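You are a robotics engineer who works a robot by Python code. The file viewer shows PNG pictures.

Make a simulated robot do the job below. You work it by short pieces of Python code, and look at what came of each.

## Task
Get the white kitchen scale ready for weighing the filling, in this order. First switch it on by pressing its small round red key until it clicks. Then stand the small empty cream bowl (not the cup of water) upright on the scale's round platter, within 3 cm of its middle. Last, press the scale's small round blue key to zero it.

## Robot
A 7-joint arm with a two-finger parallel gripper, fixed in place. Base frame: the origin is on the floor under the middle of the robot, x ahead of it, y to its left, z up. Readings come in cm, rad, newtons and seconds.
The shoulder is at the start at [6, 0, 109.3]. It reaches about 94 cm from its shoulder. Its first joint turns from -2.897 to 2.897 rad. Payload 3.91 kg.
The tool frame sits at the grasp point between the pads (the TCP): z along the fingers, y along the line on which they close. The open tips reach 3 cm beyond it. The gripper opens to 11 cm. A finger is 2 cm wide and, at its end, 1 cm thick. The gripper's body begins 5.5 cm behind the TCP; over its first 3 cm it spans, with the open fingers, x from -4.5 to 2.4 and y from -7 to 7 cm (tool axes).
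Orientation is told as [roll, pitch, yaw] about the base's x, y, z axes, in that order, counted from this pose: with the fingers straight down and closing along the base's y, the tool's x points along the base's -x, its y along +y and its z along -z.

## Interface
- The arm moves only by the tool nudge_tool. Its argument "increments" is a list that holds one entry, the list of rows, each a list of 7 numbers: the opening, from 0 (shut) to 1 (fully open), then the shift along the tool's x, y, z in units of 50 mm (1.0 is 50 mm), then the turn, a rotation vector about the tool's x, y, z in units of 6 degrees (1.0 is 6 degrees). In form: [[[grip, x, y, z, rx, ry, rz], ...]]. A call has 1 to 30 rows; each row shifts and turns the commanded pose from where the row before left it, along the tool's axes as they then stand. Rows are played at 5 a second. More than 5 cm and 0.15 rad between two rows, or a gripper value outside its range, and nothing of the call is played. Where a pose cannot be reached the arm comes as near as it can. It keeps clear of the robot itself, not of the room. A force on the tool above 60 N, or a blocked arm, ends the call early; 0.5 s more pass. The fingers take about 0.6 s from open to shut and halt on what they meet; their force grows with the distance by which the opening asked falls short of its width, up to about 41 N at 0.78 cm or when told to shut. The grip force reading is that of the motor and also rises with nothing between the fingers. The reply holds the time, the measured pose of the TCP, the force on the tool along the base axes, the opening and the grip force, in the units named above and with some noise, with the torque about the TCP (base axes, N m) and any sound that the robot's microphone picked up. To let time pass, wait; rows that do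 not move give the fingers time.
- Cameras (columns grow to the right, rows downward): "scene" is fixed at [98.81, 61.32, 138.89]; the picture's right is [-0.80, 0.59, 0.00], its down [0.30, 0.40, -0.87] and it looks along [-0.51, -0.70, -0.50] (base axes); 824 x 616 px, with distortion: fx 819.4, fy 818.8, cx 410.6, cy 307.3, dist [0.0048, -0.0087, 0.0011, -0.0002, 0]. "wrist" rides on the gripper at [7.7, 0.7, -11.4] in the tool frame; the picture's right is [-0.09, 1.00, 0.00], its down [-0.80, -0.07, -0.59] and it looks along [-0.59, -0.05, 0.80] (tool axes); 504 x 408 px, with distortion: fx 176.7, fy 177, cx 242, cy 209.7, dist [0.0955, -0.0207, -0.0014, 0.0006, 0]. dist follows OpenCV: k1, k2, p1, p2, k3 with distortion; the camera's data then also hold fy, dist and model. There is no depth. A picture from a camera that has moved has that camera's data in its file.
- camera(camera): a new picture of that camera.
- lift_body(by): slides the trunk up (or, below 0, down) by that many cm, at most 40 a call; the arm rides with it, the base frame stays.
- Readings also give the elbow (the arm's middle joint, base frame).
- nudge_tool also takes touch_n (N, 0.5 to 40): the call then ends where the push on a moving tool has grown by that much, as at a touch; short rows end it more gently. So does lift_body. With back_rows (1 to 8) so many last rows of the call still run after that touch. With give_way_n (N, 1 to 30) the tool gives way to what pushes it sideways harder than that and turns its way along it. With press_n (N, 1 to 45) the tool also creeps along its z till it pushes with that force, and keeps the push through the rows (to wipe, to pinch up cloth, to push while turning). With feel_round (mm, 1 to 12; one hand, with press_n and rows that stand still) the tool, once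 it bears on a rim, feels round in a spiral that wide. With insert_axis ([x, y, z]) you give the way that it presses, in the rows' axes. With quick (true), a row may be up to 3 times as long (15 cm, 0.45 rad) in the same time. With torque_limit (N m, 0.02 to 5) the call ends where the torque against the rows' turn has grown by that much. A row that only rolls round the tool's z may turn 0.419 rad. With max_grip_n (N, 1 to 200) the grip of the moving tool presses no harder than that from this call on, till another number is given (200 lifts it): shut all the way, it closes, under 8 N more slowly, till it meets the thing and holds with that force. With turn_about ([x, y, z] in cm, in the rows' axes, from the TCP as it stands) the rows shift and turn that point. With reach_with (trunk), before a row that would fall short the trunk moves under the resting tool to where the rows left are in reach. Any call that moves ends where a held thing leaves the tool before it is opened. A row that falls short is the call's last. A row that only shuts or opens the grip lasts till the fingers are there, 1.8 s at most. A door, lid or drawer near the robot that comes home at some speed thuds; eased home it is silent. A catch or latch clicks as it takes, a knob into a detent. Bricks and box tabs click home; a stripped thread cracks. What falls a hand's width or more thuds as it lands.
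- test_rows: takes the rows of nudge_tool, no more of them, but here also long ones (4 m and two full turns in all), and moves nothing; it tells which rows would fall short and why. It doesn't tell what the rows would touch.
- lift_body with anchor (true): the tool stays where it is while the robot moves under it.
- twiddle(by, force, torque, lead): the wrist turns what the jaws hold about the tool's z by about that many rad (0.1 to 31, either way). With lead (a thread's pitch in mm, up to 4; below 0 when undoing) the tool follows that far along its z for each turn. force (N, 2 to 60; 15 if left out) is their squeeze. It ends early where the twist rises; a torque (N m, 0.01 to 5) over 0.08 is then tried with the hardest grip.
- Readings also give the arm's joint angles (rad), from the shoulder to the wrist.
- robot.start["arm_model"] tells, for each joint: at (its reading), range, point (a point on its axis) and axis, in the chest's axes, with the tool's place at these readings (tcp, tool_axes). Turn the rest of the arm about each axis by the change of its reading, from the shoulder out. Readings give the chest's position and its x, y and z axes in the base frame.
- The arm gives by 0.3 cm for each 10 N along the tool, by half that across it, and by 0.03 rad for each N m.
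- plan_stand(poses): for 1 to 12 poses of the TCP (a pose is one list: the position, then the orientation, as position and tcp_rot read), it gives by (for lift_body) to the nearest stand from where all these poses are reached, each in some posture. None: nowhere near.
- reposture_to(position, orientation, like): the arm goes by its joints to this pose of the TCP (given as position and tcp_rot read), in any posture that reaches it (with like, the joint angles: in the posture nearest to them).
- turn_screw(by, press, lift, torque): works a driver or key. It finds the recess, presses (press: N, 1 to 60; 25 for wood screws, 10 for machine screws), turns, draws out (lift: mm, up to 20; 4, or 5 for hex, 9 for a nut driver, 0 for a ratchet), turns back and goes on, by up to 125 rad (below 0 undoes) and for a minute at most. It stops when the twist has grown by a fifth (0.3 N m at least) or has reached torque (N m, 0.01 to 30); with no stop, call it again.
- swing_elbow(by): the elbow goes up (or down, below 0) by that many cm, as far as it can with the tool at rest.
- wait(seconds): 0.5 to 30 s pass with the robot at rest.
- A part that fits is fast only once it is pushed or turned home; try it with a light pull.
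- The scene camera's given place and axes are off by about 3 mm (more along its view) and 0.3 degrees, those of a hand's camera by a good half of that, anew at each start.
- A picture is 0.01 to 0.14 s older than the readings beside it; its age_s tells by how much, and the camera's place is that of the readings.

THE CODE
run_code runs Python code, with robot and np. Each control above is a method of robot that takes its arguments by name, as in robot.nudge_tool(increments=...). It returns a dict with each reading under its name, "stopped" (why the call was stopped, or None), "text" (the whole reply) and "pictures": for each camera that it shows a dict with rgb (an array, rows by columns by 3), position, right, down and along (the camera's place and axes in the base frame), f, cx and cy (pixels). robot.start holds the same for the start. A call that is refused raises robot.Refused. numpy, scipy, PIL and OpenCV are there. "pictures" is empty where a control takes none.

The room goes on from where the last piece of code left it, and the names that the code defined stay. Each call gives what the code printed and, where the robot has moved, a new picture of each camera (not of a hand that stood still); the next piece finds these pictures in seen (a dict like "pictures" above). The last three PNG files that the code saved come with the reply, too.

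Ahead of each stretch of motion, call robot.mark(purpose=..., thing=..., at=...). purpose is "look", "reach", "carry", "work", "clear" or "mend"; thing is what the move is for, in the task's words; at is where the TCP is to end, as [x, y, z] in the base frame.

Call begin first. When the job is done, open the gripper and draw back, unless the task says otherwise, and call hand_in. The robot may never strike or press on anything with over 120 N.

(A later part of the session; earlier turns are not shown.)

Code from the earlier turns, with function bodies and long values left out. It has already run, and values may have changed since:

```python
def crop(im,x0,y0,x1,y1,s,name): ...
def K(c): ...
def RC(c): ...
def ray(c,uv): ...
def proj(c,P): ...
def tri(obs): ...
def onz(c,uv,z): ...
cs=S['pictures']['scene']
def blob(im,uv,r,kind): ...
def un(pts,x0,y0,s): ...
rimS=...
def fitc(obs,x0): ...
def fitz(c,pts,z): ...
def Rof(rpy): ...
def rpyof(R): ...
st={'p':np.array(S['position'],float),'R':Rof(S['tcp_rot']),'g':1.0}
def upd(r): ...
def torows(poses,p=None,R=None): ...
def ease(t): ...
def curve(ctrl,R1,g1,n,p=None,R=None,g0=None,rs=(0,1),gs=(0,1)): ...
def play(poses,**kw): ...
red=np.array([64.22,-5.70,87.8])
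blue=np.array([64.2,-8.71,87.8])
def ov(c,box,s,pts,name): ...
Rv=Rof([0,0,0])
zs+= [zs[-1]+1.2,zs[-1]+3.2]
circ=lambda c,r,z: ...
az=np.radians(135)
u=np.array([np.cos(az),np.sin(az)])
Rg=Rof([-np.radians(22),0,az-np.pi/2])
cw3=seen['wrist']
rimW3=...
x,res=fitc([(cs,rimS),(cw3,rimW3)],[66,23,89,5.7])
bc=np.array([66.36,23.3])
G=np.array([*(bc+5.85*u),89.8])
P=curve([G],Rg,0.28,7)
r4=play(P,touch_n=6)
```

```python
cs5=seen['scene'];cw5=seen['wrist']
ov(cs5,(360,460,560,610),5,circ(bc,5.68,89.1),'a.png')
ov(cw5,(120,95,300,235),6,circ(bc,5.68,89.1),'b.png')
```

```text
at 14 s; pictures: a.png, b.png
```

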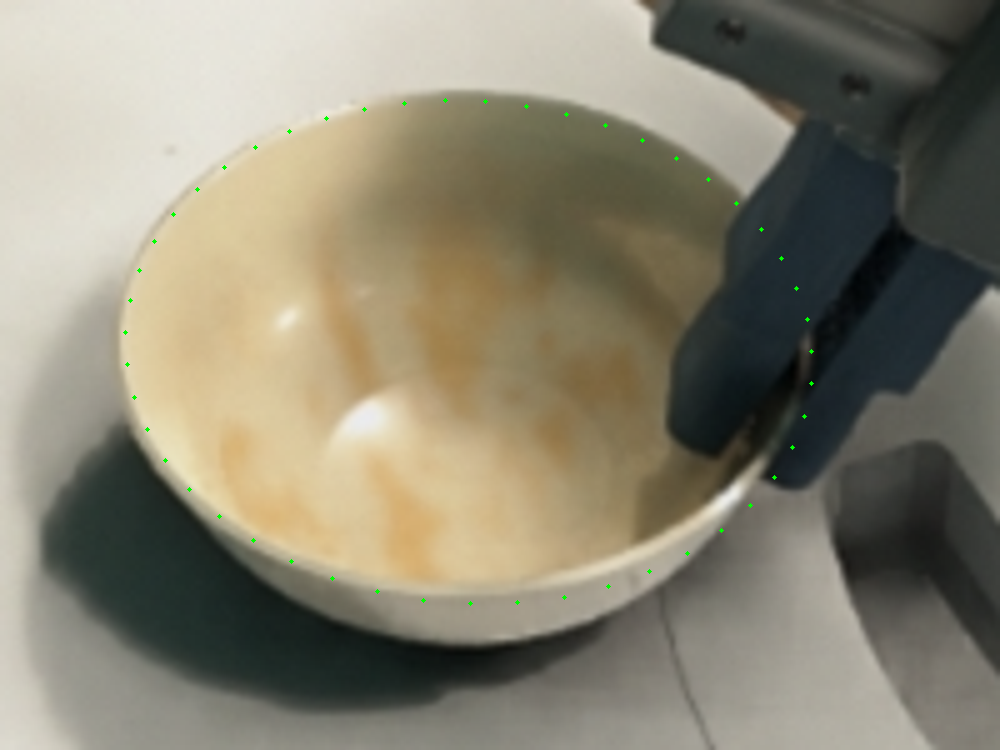

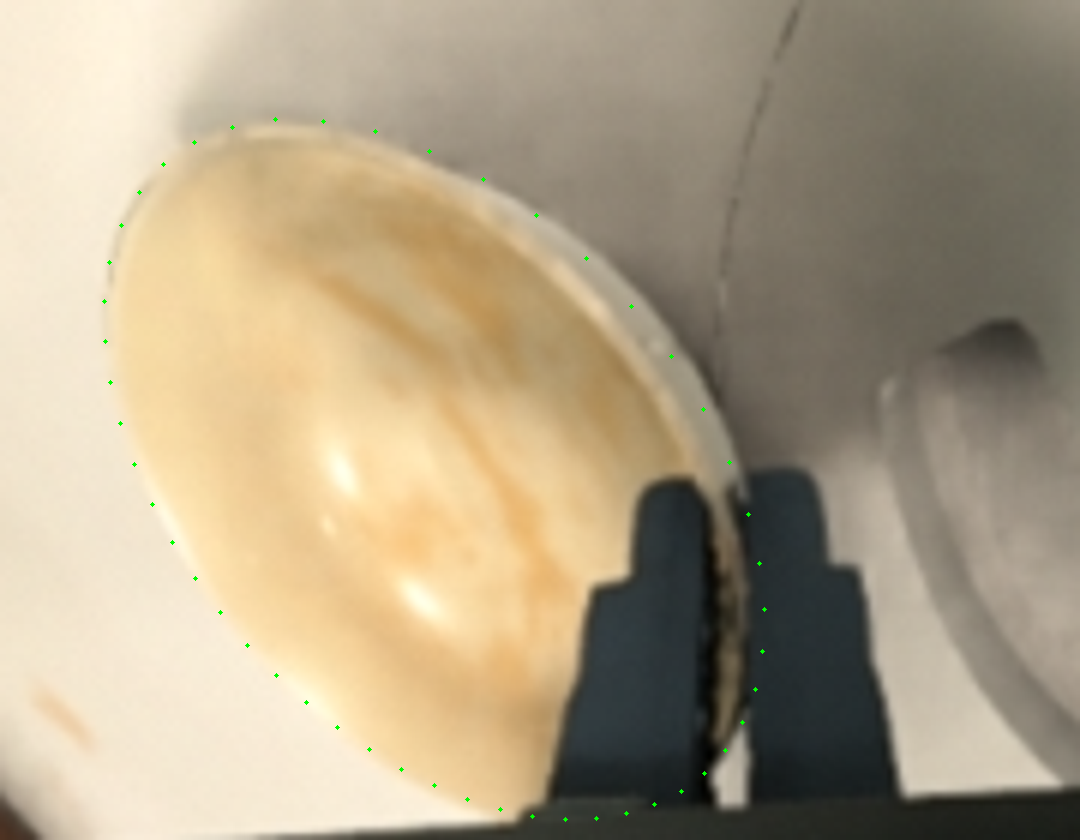

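```python
off=st['R'].T@(np.array([66.38,23.2,89.3])-st['p']); print(off)
Rp=Rof([-np.radians(27),0,az-np.pi/2])
pc=np.array([75.7,-3.5])
H=np.array([*pc,88.8+4.2+2.8])-Rp@off; print(H)
st['R']=Rg; st['p']=G.copy()
P=curve([G+[0,0,11],H+[0,1,5],H],Rp,0,17,rs=(0.1,0.8))
print(robot.test_rows(increments=[torows(P)])['text'])
print(np.round([p for p,_,_ in P],1))
robot.mark(purpose='carry',thing="the small empty cream bowl",at=list(H-[0,0,2.8]))
r6=play(P)
```

```text
[ 0.10634348 -4.91601712  3.01954744]
[71.70859032  0.64180207 96.2586114 ]
every row is in reach
[[62.2 27.4 90.1]
 [62.3 27.3 91.1]
 [62.4 26.9 92.5]
 [62.8 25.8 94.1]
 [63.4 24.2 95.6]
 [64.2 22.1 96.9]
 [65.1 19.6 97.9]
 [66.  17.  98.6]
 [67.  14.2 99.1]
 [68.  11.5 99.3]
 [69.   8.8 99.3]
 [69.8  6.4 99.1]
 [70.6  4.3 98.7]
 [71.2  2.5 98.1]
 [71.5  1.3 97.3]
 [71.7  0.7 96.6]
 [71.7  0.6 96.3]]
time_s: 17.8
position: [71.96, 0.62, 96.23]
tcp_rot: [-0.468, -0.005, 0.788]
force: [-0.3, 0.4, -0.8]
torque: [0.07, 0.01, 0.0]
opening: 0.42
finger_force: 24.2
joint angles: [-0.166, 0.798, -0.077, 1.44, -0.508, 0.667, -0.302]
elbow: [35.67, 4.79, 132.83]
joints allow a turn about the tool's z of: [4.363, -2.967]
trunk travel left (down, up): [-53.8, 7.2]
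chest position: [0.03, 0.01, 109.22]
chest axes: [[1.0, 0.0, -0.0003], [0.0, 1.0, -0.0001], [0.0003, 0.0001, 1.0]]
at 18 s; pictures: scene, wrist
```

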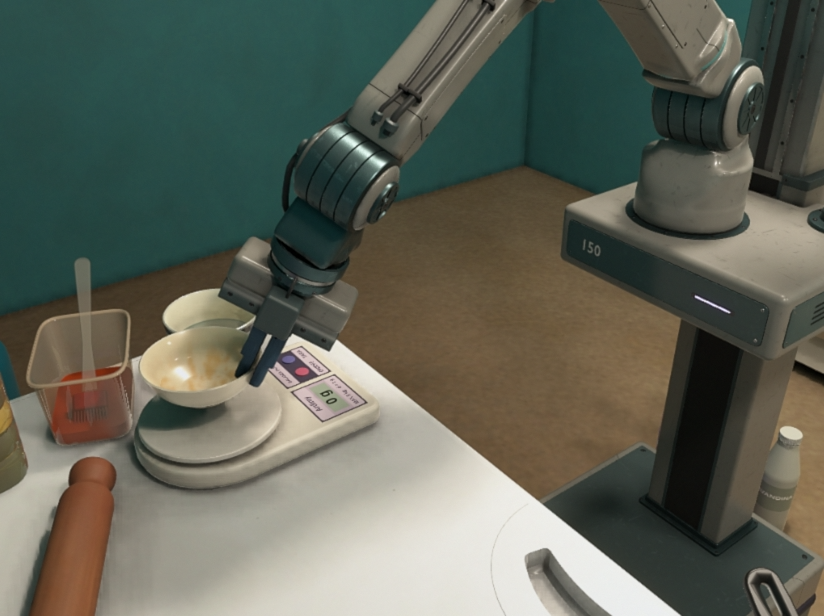

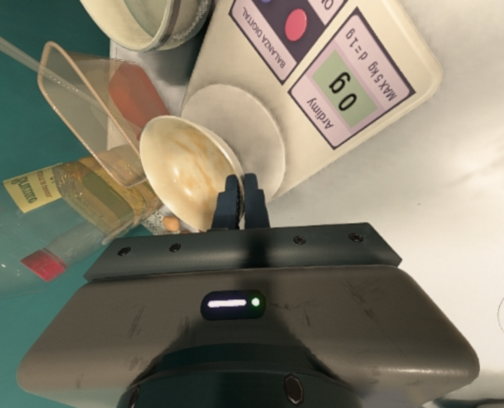

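```python
cs6=seen['scene'];cw6=seen['wrist']
c=st['p']+st['R']@off; print(c)
ov(cs6,(120,305,300,475),6,circ(c,5.68,c[2])+circ(pc,7,88.8),'a.png')
ov(cw6,(120,70,300,235),6,circ(c,5.68,c[2])+circ(pc,7,88.8),'b.png')
```

```text
[75.96278182 -3.50864159 95.75223823]
at 18 s; pictures: a.png, b.png
```

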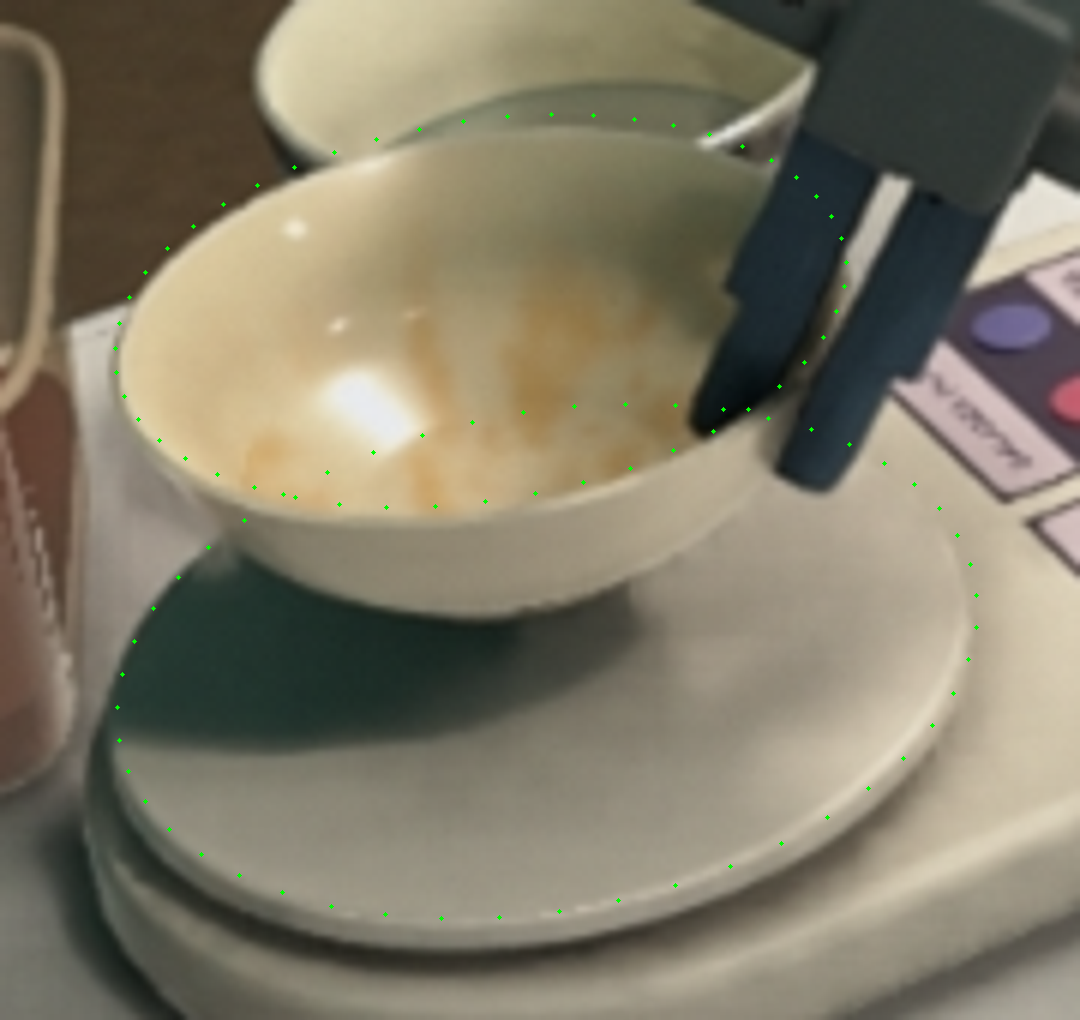

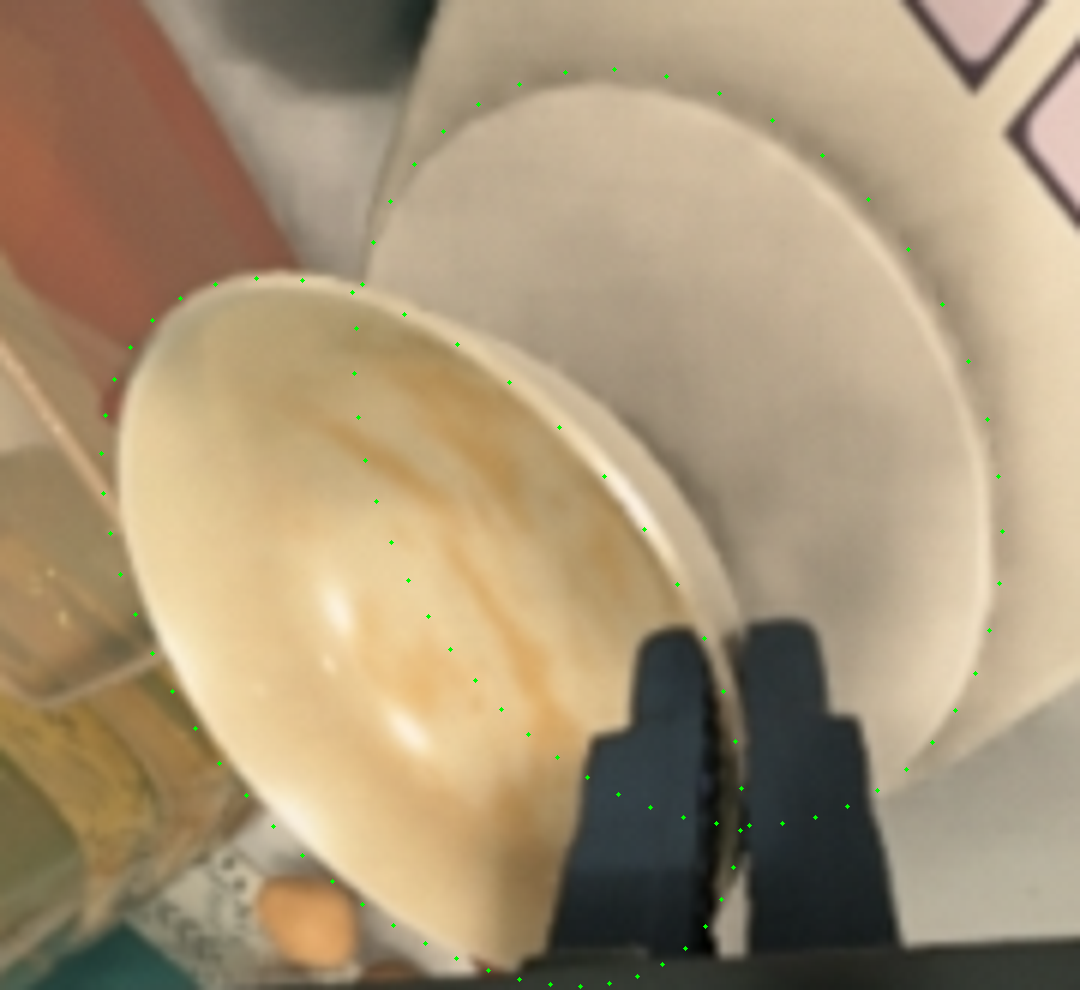

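```python
p0=st['p'].copy(); st['R']=Rp
dz=[0.45,0.95,1.45,1.85,2.15]+list(np.arange(2.35,3.9,0.15))
P=[(p0+[-0.1*min(1,d/2),0,-d],Rp,0) for d in dz]
robot.mark(purpose='carry',thing="the small empty cream bowl",at=list(p0-[0.1,0,2.8]))
r7=play(P,touch_n=3)
```

```text
time_s: 20.5
position: [71.79, 0.55, 93.52]
tcp_rot: [-0.473, 0.0, 0.789]
force: [-0.1, 0.0, 1.1]
torque: [0.01, 0.04, -0.01]
opening: 0.42
finger_force: 24.7
joint angles: [-0.183, 0.838, -0.099, 1.454, -0.524, 0.618, -0.265]
elbow: [36.05, 5.32, 131.86]
joints allow a turn about the tool's z of: [4.363, -3.142]
trunk travel left (down, up): [-53.8, 7.2]
chest position: [0.01, 0.01, 109.22]
chest axes: [[1.0, 0.0, -0.0001], [0.0, 1.0, -0.0001], [0.0001, 0.0001, 1.0]]
stopped in row 11: the force on the tool changed by as much as was asked; the commanded pose now lies on the row's line, as far along as the tool got
at 21 s; pictures: scene, wrist
```

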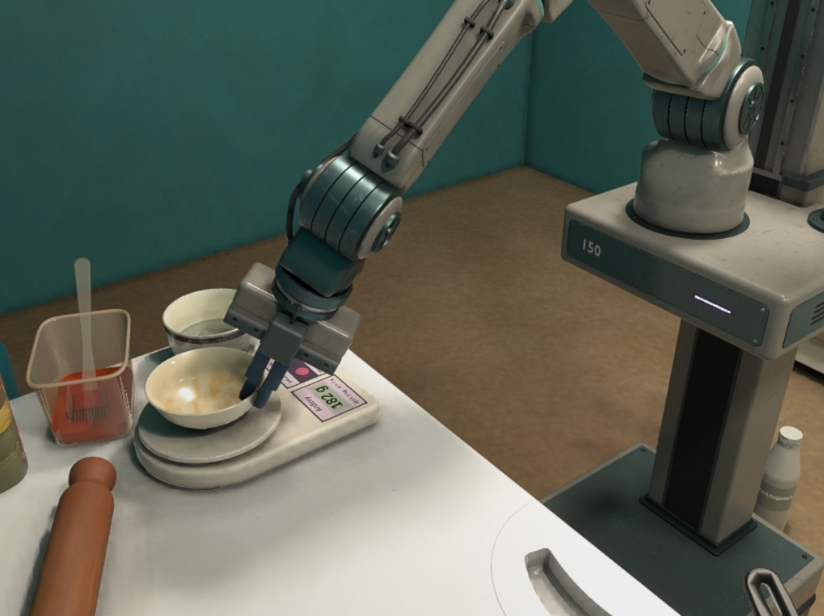

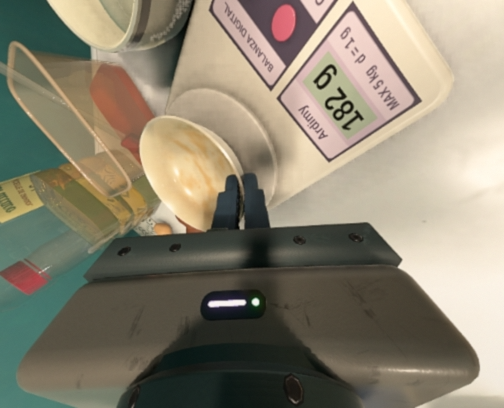

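```python
st['R']=Rp; p0=st['p'].copy()
tb=np.array([64.22,-8.68,93.8])
P=[(p0,Rp,0.26)]+curve([p0-11*Rp[:,2],tb+[0,0,9],tb],Rv,0.0,16,g0=0.26,rs=(0.3,0.97),gs=(0.45,0.8))
# clearance of the finger tips from the bowl rim
rim=np.array(circ([75.8,-3.5],5.6,92.9))
for q,Q,g in P:
    pts=np.array([q+Q@np.array([a,s*(g*5.5+t),zz]) for a in(-1,0,1) for s in(-1,1) for t in(0,1) for zz in (0,1,2,3)])
    print(np.round(q,1),round(g,2),round(np.linalg.norm(pts[:,None]-rim[None],axis=2).min(),1))
rows=torows(P); print(np.abs(np.linalg.norm(np.array(rows)[:,4:],axis=1)).max()*np.radians(6))
t=robot.test_rows(increments=[rows])['text'];print(t)
clr=min(np.linalg.norm(np.array([q+Q@np.array([a,s*(g*5.5+t_),zz]) for a in(-1,0,1) for s in(-1,1) for t_ in(0,1) for zz in (0,1,2,3)])[:,None]-rim[None],axis=2).min() for q,Q,g in P)
if clr>0.8 and 'every row' in t:
    robot.mark(purpose='clear',thing="the small empty cream bowl",at=list(P[6][0]))
    r8=robot.nudge_tool(increments=[rows[:7]]);print(r8['text'])
    if not r8['stopped']:
        robot.mark(purpose='reach',thing="the scale's blue key",at=list(tb))
        r8=robot.nudge_tool(increments=[rows[7:]]);print(r8['text'])
    upd(r8); st['g']=0
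```

```text
[71.8  0.6 93.5] 0.26 1.3
[71.7  0.6 93.7] 0.26 1.3
[71.5  0.8 94.3] 0.26 1.3
[71.1  1.  95.3] 0.26 1.3
[70.5  1.2 96.5] 0.26 1.4
[69.8  1.  98. ] 0.26 2.5
[68.8  0.3 99.3] 0.26 3.8
[ 67.8  -0.9 100.3] 0.26 4.8
[ 66.8  -2.6 100.7] 0.22 5.3
[ 65.9  -4.3 100.4] 0.18 5.5
[65.2 -6.  99.6] 0.13 5.5
[64.7 -7.2 98.4] 0.08 5.5
[64.4 -8.  97. ] 0.04 5.5
[64.3 -8.5 95.8] 0.0 5.7
[64.2 -8.6 94.7] 0.0 5.8
[64.2 -8.7 94. ] 0.0 5.8
[64.2 -8.7 93.8] 0.0 5.8
0.12639243526407018
every row is in reach
time_s: 22.6
position: [68.82, 0.35, 99.46]
tcp_rot: [-0.451, -0.006, 0.758]
force: [-0.1, 0.2, 0.2]
torque: [-0.01, 0.0, -0.05]
opening: 2.83
finger_force: 0.1
joint angles: [-0.175, 0.688, -0.08, 1.543, -0.489, 0.689, -0.291]
elbow: [32.62, 4.39, 136.45]
joints allow a turn about the tool's z of: [4.363, -3.142]
trunk travel left (down, up): [-53.8, 7.2]
chest position: [0.03, 0.02, 109.22]
chest axes: [[1.0, -0.0001, -0.0003], [0.0001, 1.0, -0.0002], [0.0003, 0.0002, 1.0]]
time_s: 25.0
position: [64.16, -8.67, 93.82]
tcp_rot: [0.001, -0.001, 0.004]
force: [0.4, 0.4, -0.2]
torque: [0.0, 0.0, 0.0]
opening: 0.06
finger_force: 0.1
joint angles: [0.15, 0.778, 0.005, 1.482, -0.003, 0.88, -0.148]
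elbow: [35.17, -4.18, 133.39]
joints allow a turn about the tool's z of: [3.84, -3.491]
trunk travel left (down, up): [-53.8, 7.2]
chest position: [0.02, 0.01, 109.22]
chest axes: [[1.0, 0.0, -0.0002], [0.0, 1.0, -0.0001], [0.0002, 0.0001, 1.0]]
at 25 s; pictures: scene, wrist
```

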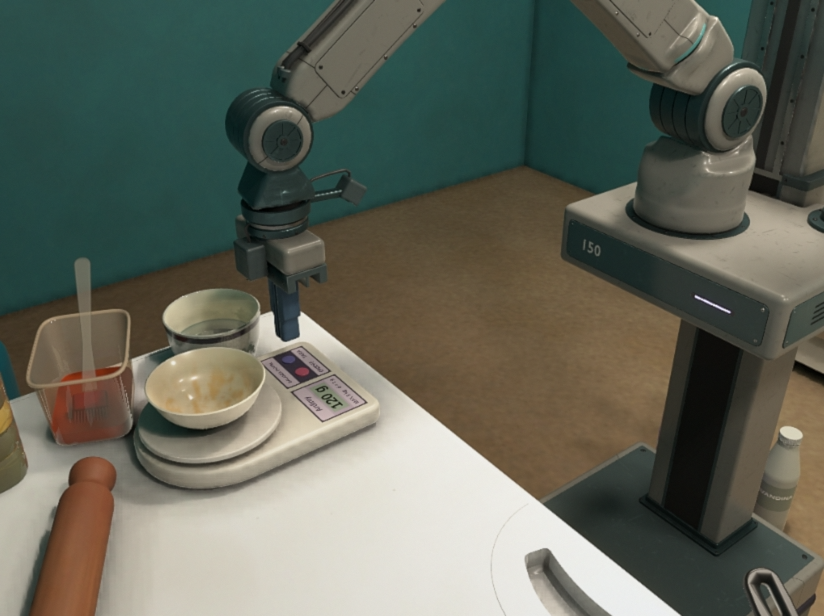

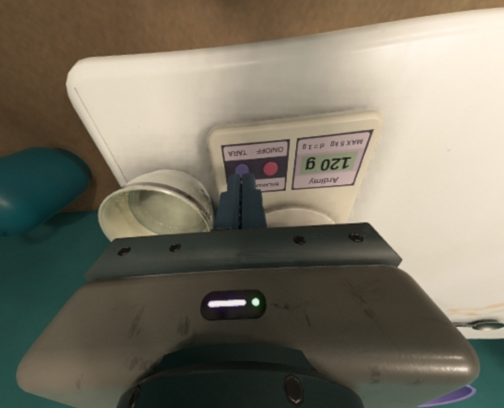

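```python
cs8=seen['scene'];cw8=seen['wrist']
ov(cs8,(120,305,390,475),4,circ(pc,5.68,92.9)+circ(pc,7,88.8)+[blue,red],'a.png')
ov(cw8,(180,110,390,230),5,[red,blue,[*st['p'][:2],87.8]],'b.png')
```

```text
at 25 s; pictures: a.png, b.png
```

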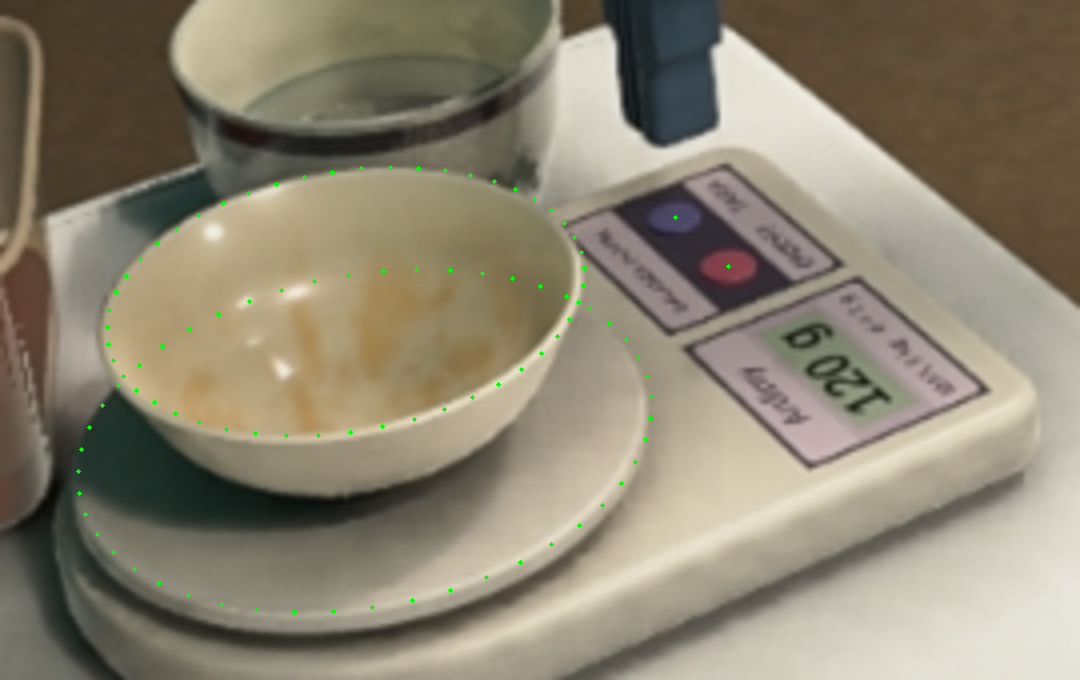

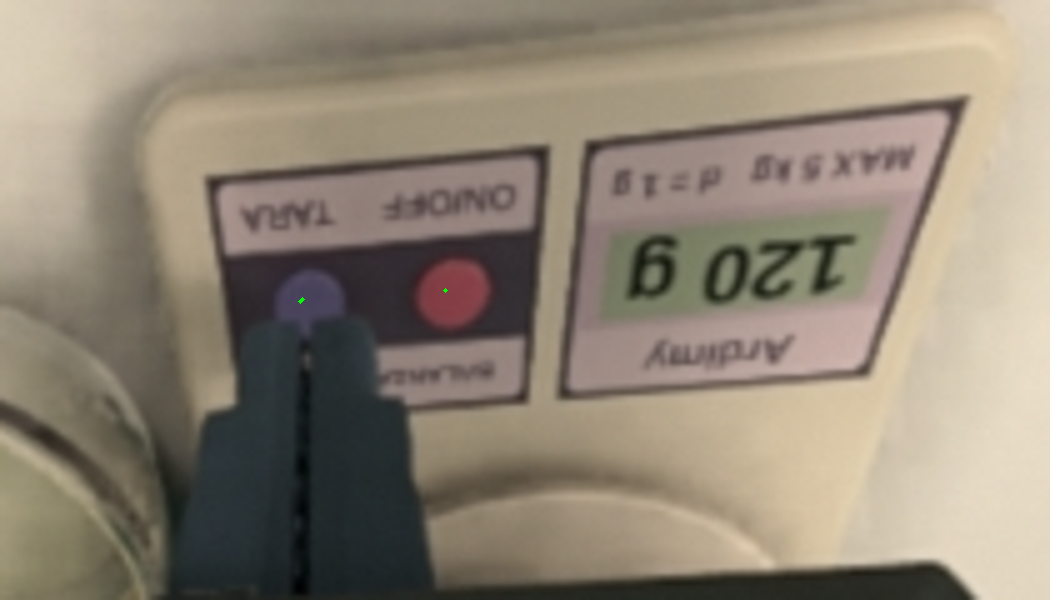

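```python
st['R']=Rv; xy=[64.22,-8.67]
robot.mark(purpose='work',thing="the scale's blue key",at=[*xy,90.6])
r9=play([(np.array([*xy,z]),Rv,0.0) for z in zs],touch_n=6,back_rows=2)
```

```text
time_s: 28.8
position: [64.26, -8.76, 94.05]
tcp_rot: [0.001, -0.003, 0.006]
force: [-0.3, 0.0, 0.3]
torque: [0.01, 0.01, -0.02]
opening: 0.06
finger_force: 0.0
joint angles: [0.152, 0.778, 0.005, 1.478, -0.005, 0.883, -0.15]
elbow: [35.25, -4.33, 133.87]
joints allow a turn about the tool's z of: [3.84, -3.491]
a touch in row 13; it went on from row 14
trunk travel left (down, up): [-53.8, 7.2]
chest position: [0.0, -0.0, 109.22]
chest axes: [[1.0, -0.0001, 0.0], [0.0001, 1.0, -0.0001], [0.0, 0.0001, 1.0]]
heard: click
at 29 s; pictures: scene, wrist
```

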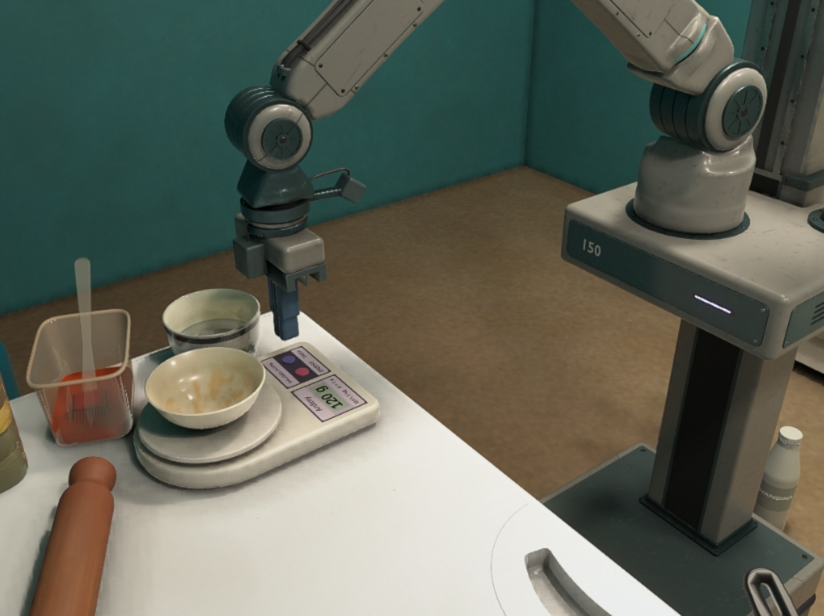

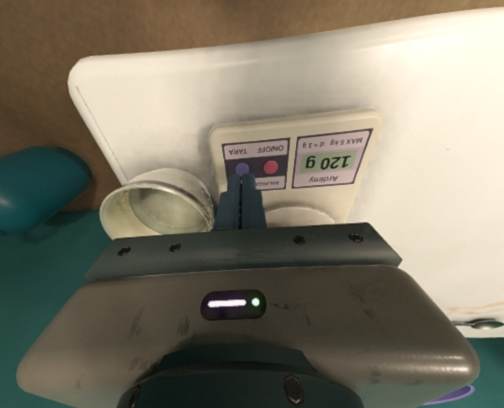

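```python
r=robot.wait(seconds=1.5); print(r['text'])
c=robot.camera(camera='wrist')['pictures']['wrist']
ov(c,(180,110,390,230),5,[],'b.png')
```

```text
time_s: 30.3
position: [64.27, -8.76, 94.0]
tcp_rot: [0.001, -0.001, 0.006]
force: [0.5, -0.4, 0.7]
mean force: [-0.04, 0.06, 0.15]
torque: [-0.02, 0.02, -0.04]
opening: 0.06
finger_force: 0.1
joint angles: [0.152, 0.778, 0.005, 1.477, -0.005, 0.883, -0.15]
elbow: [35.08, -4.21, 133.6]
trunk travel left (down, up): [-53.8, 7.2]
chest position: [0.01, -0.0, 109.22]
chest axes: [[1.0, 0.0, -0.0001], [0.0, 1.0, 0.0], [0.0001, 0.0, 1.0]]
at 30 s; pictures: scene, wrist, b.png
```

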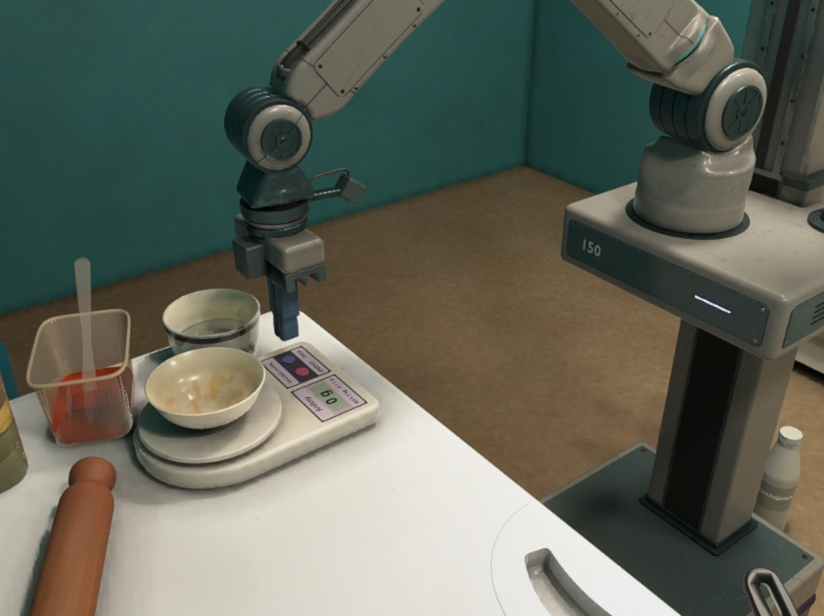

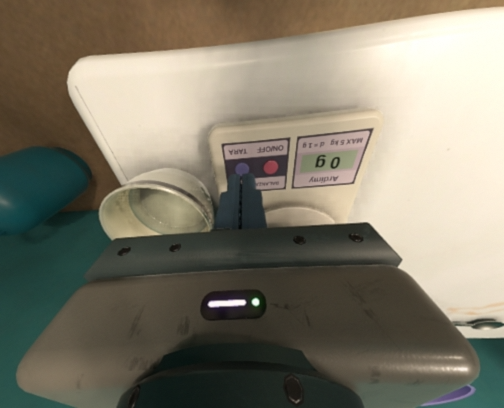

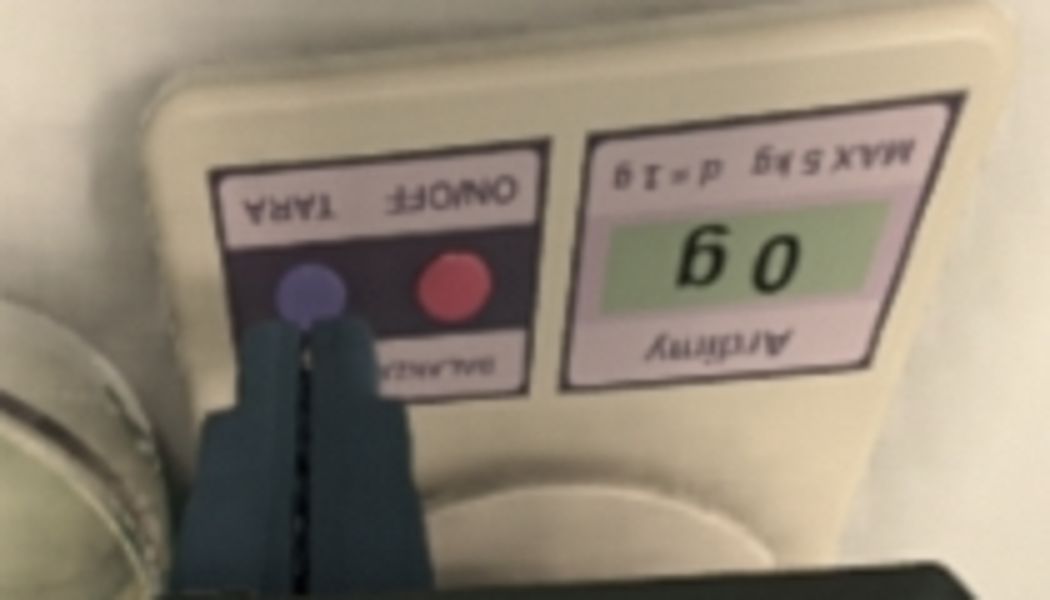

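```python
st['R']=Rv; E=np.array([56,-8.7,109.])
robot.mark(purpose='clear',thing="the white kitchen scale",at=list(E))
r10=play(curve([st['p']+[0,0,8],E],Rv,1.0,9,gs=(0.35,0.9)),max_grip_n=200)
c=robot.camera(camera='scene')['pictures']['scene']
ov(c,(0,250,400,500),3,[],'a.png')
```

```text
time_s: 32.4
position: [56.18, -8.68, 108.56]
tcp_rot: [0.007, 0.0, -0.002]
force: [0.9, 0.3, -0.1]
torque: [-0.03, 0.01, -0.02]
opening: 10.74
finger_force: 0.0
joint angles: [0.176, 0.405, 0.003, 1.669, 0.005, 1.068, -0.176]
elbow: [24.22, -3.16, 142.86]
joints allow a turn about the tool's z of: [4.014, -3.665]
trunk travel left (down, up): [-53.8, 7.2]
chest position: [0.02, -0.01, 109.22]
chest axes: [[1.0, 0.0, -0.0001], [0.0, 1.0, 0.0], [0.0001, 0.0, 1.0]]
at 32 s; pictures: scene, wrist, a.png
```

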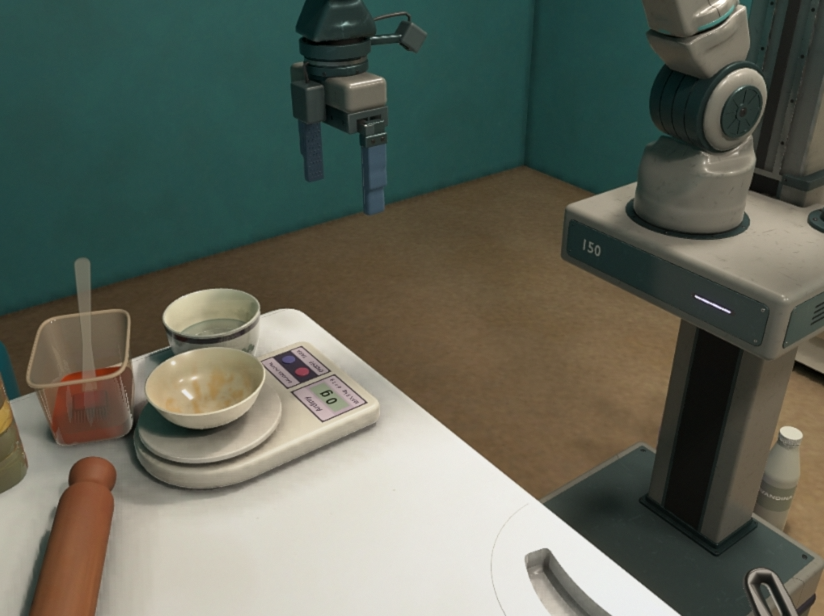

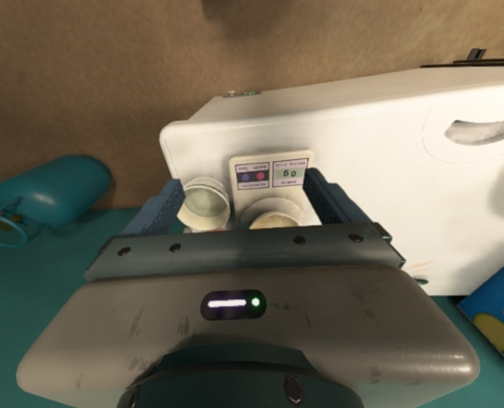

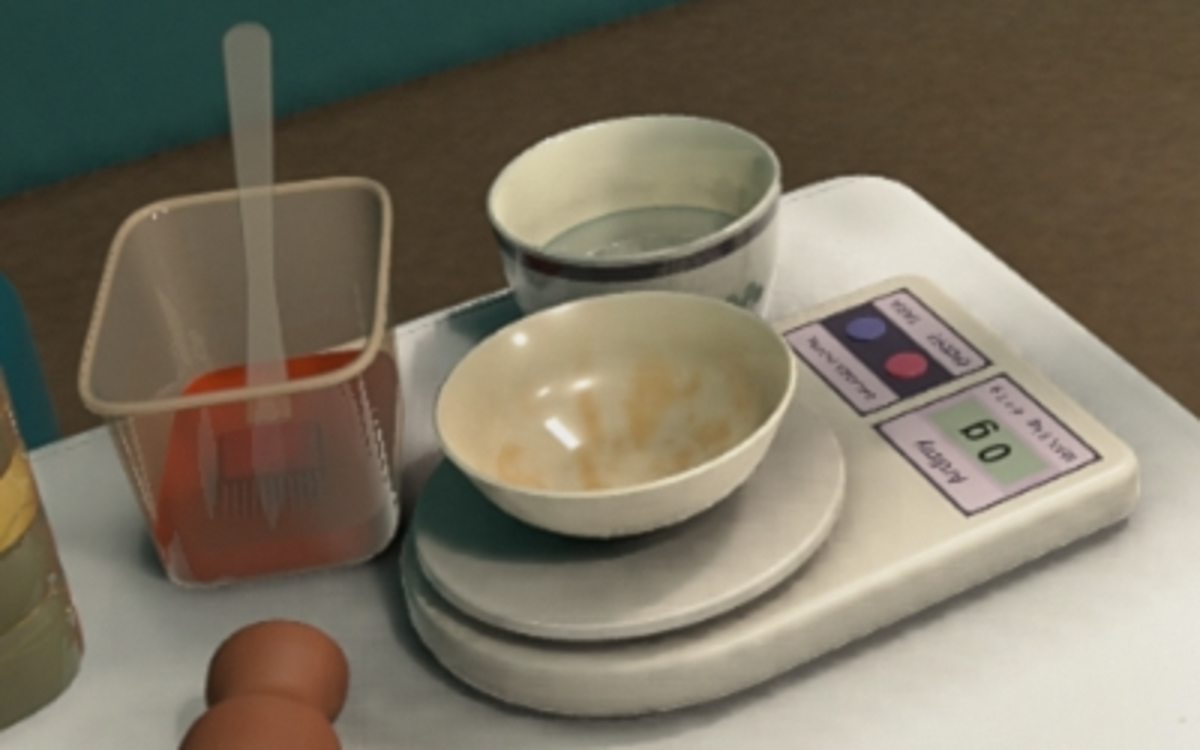

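Request:
hand_in()

```text
Handed in.
```

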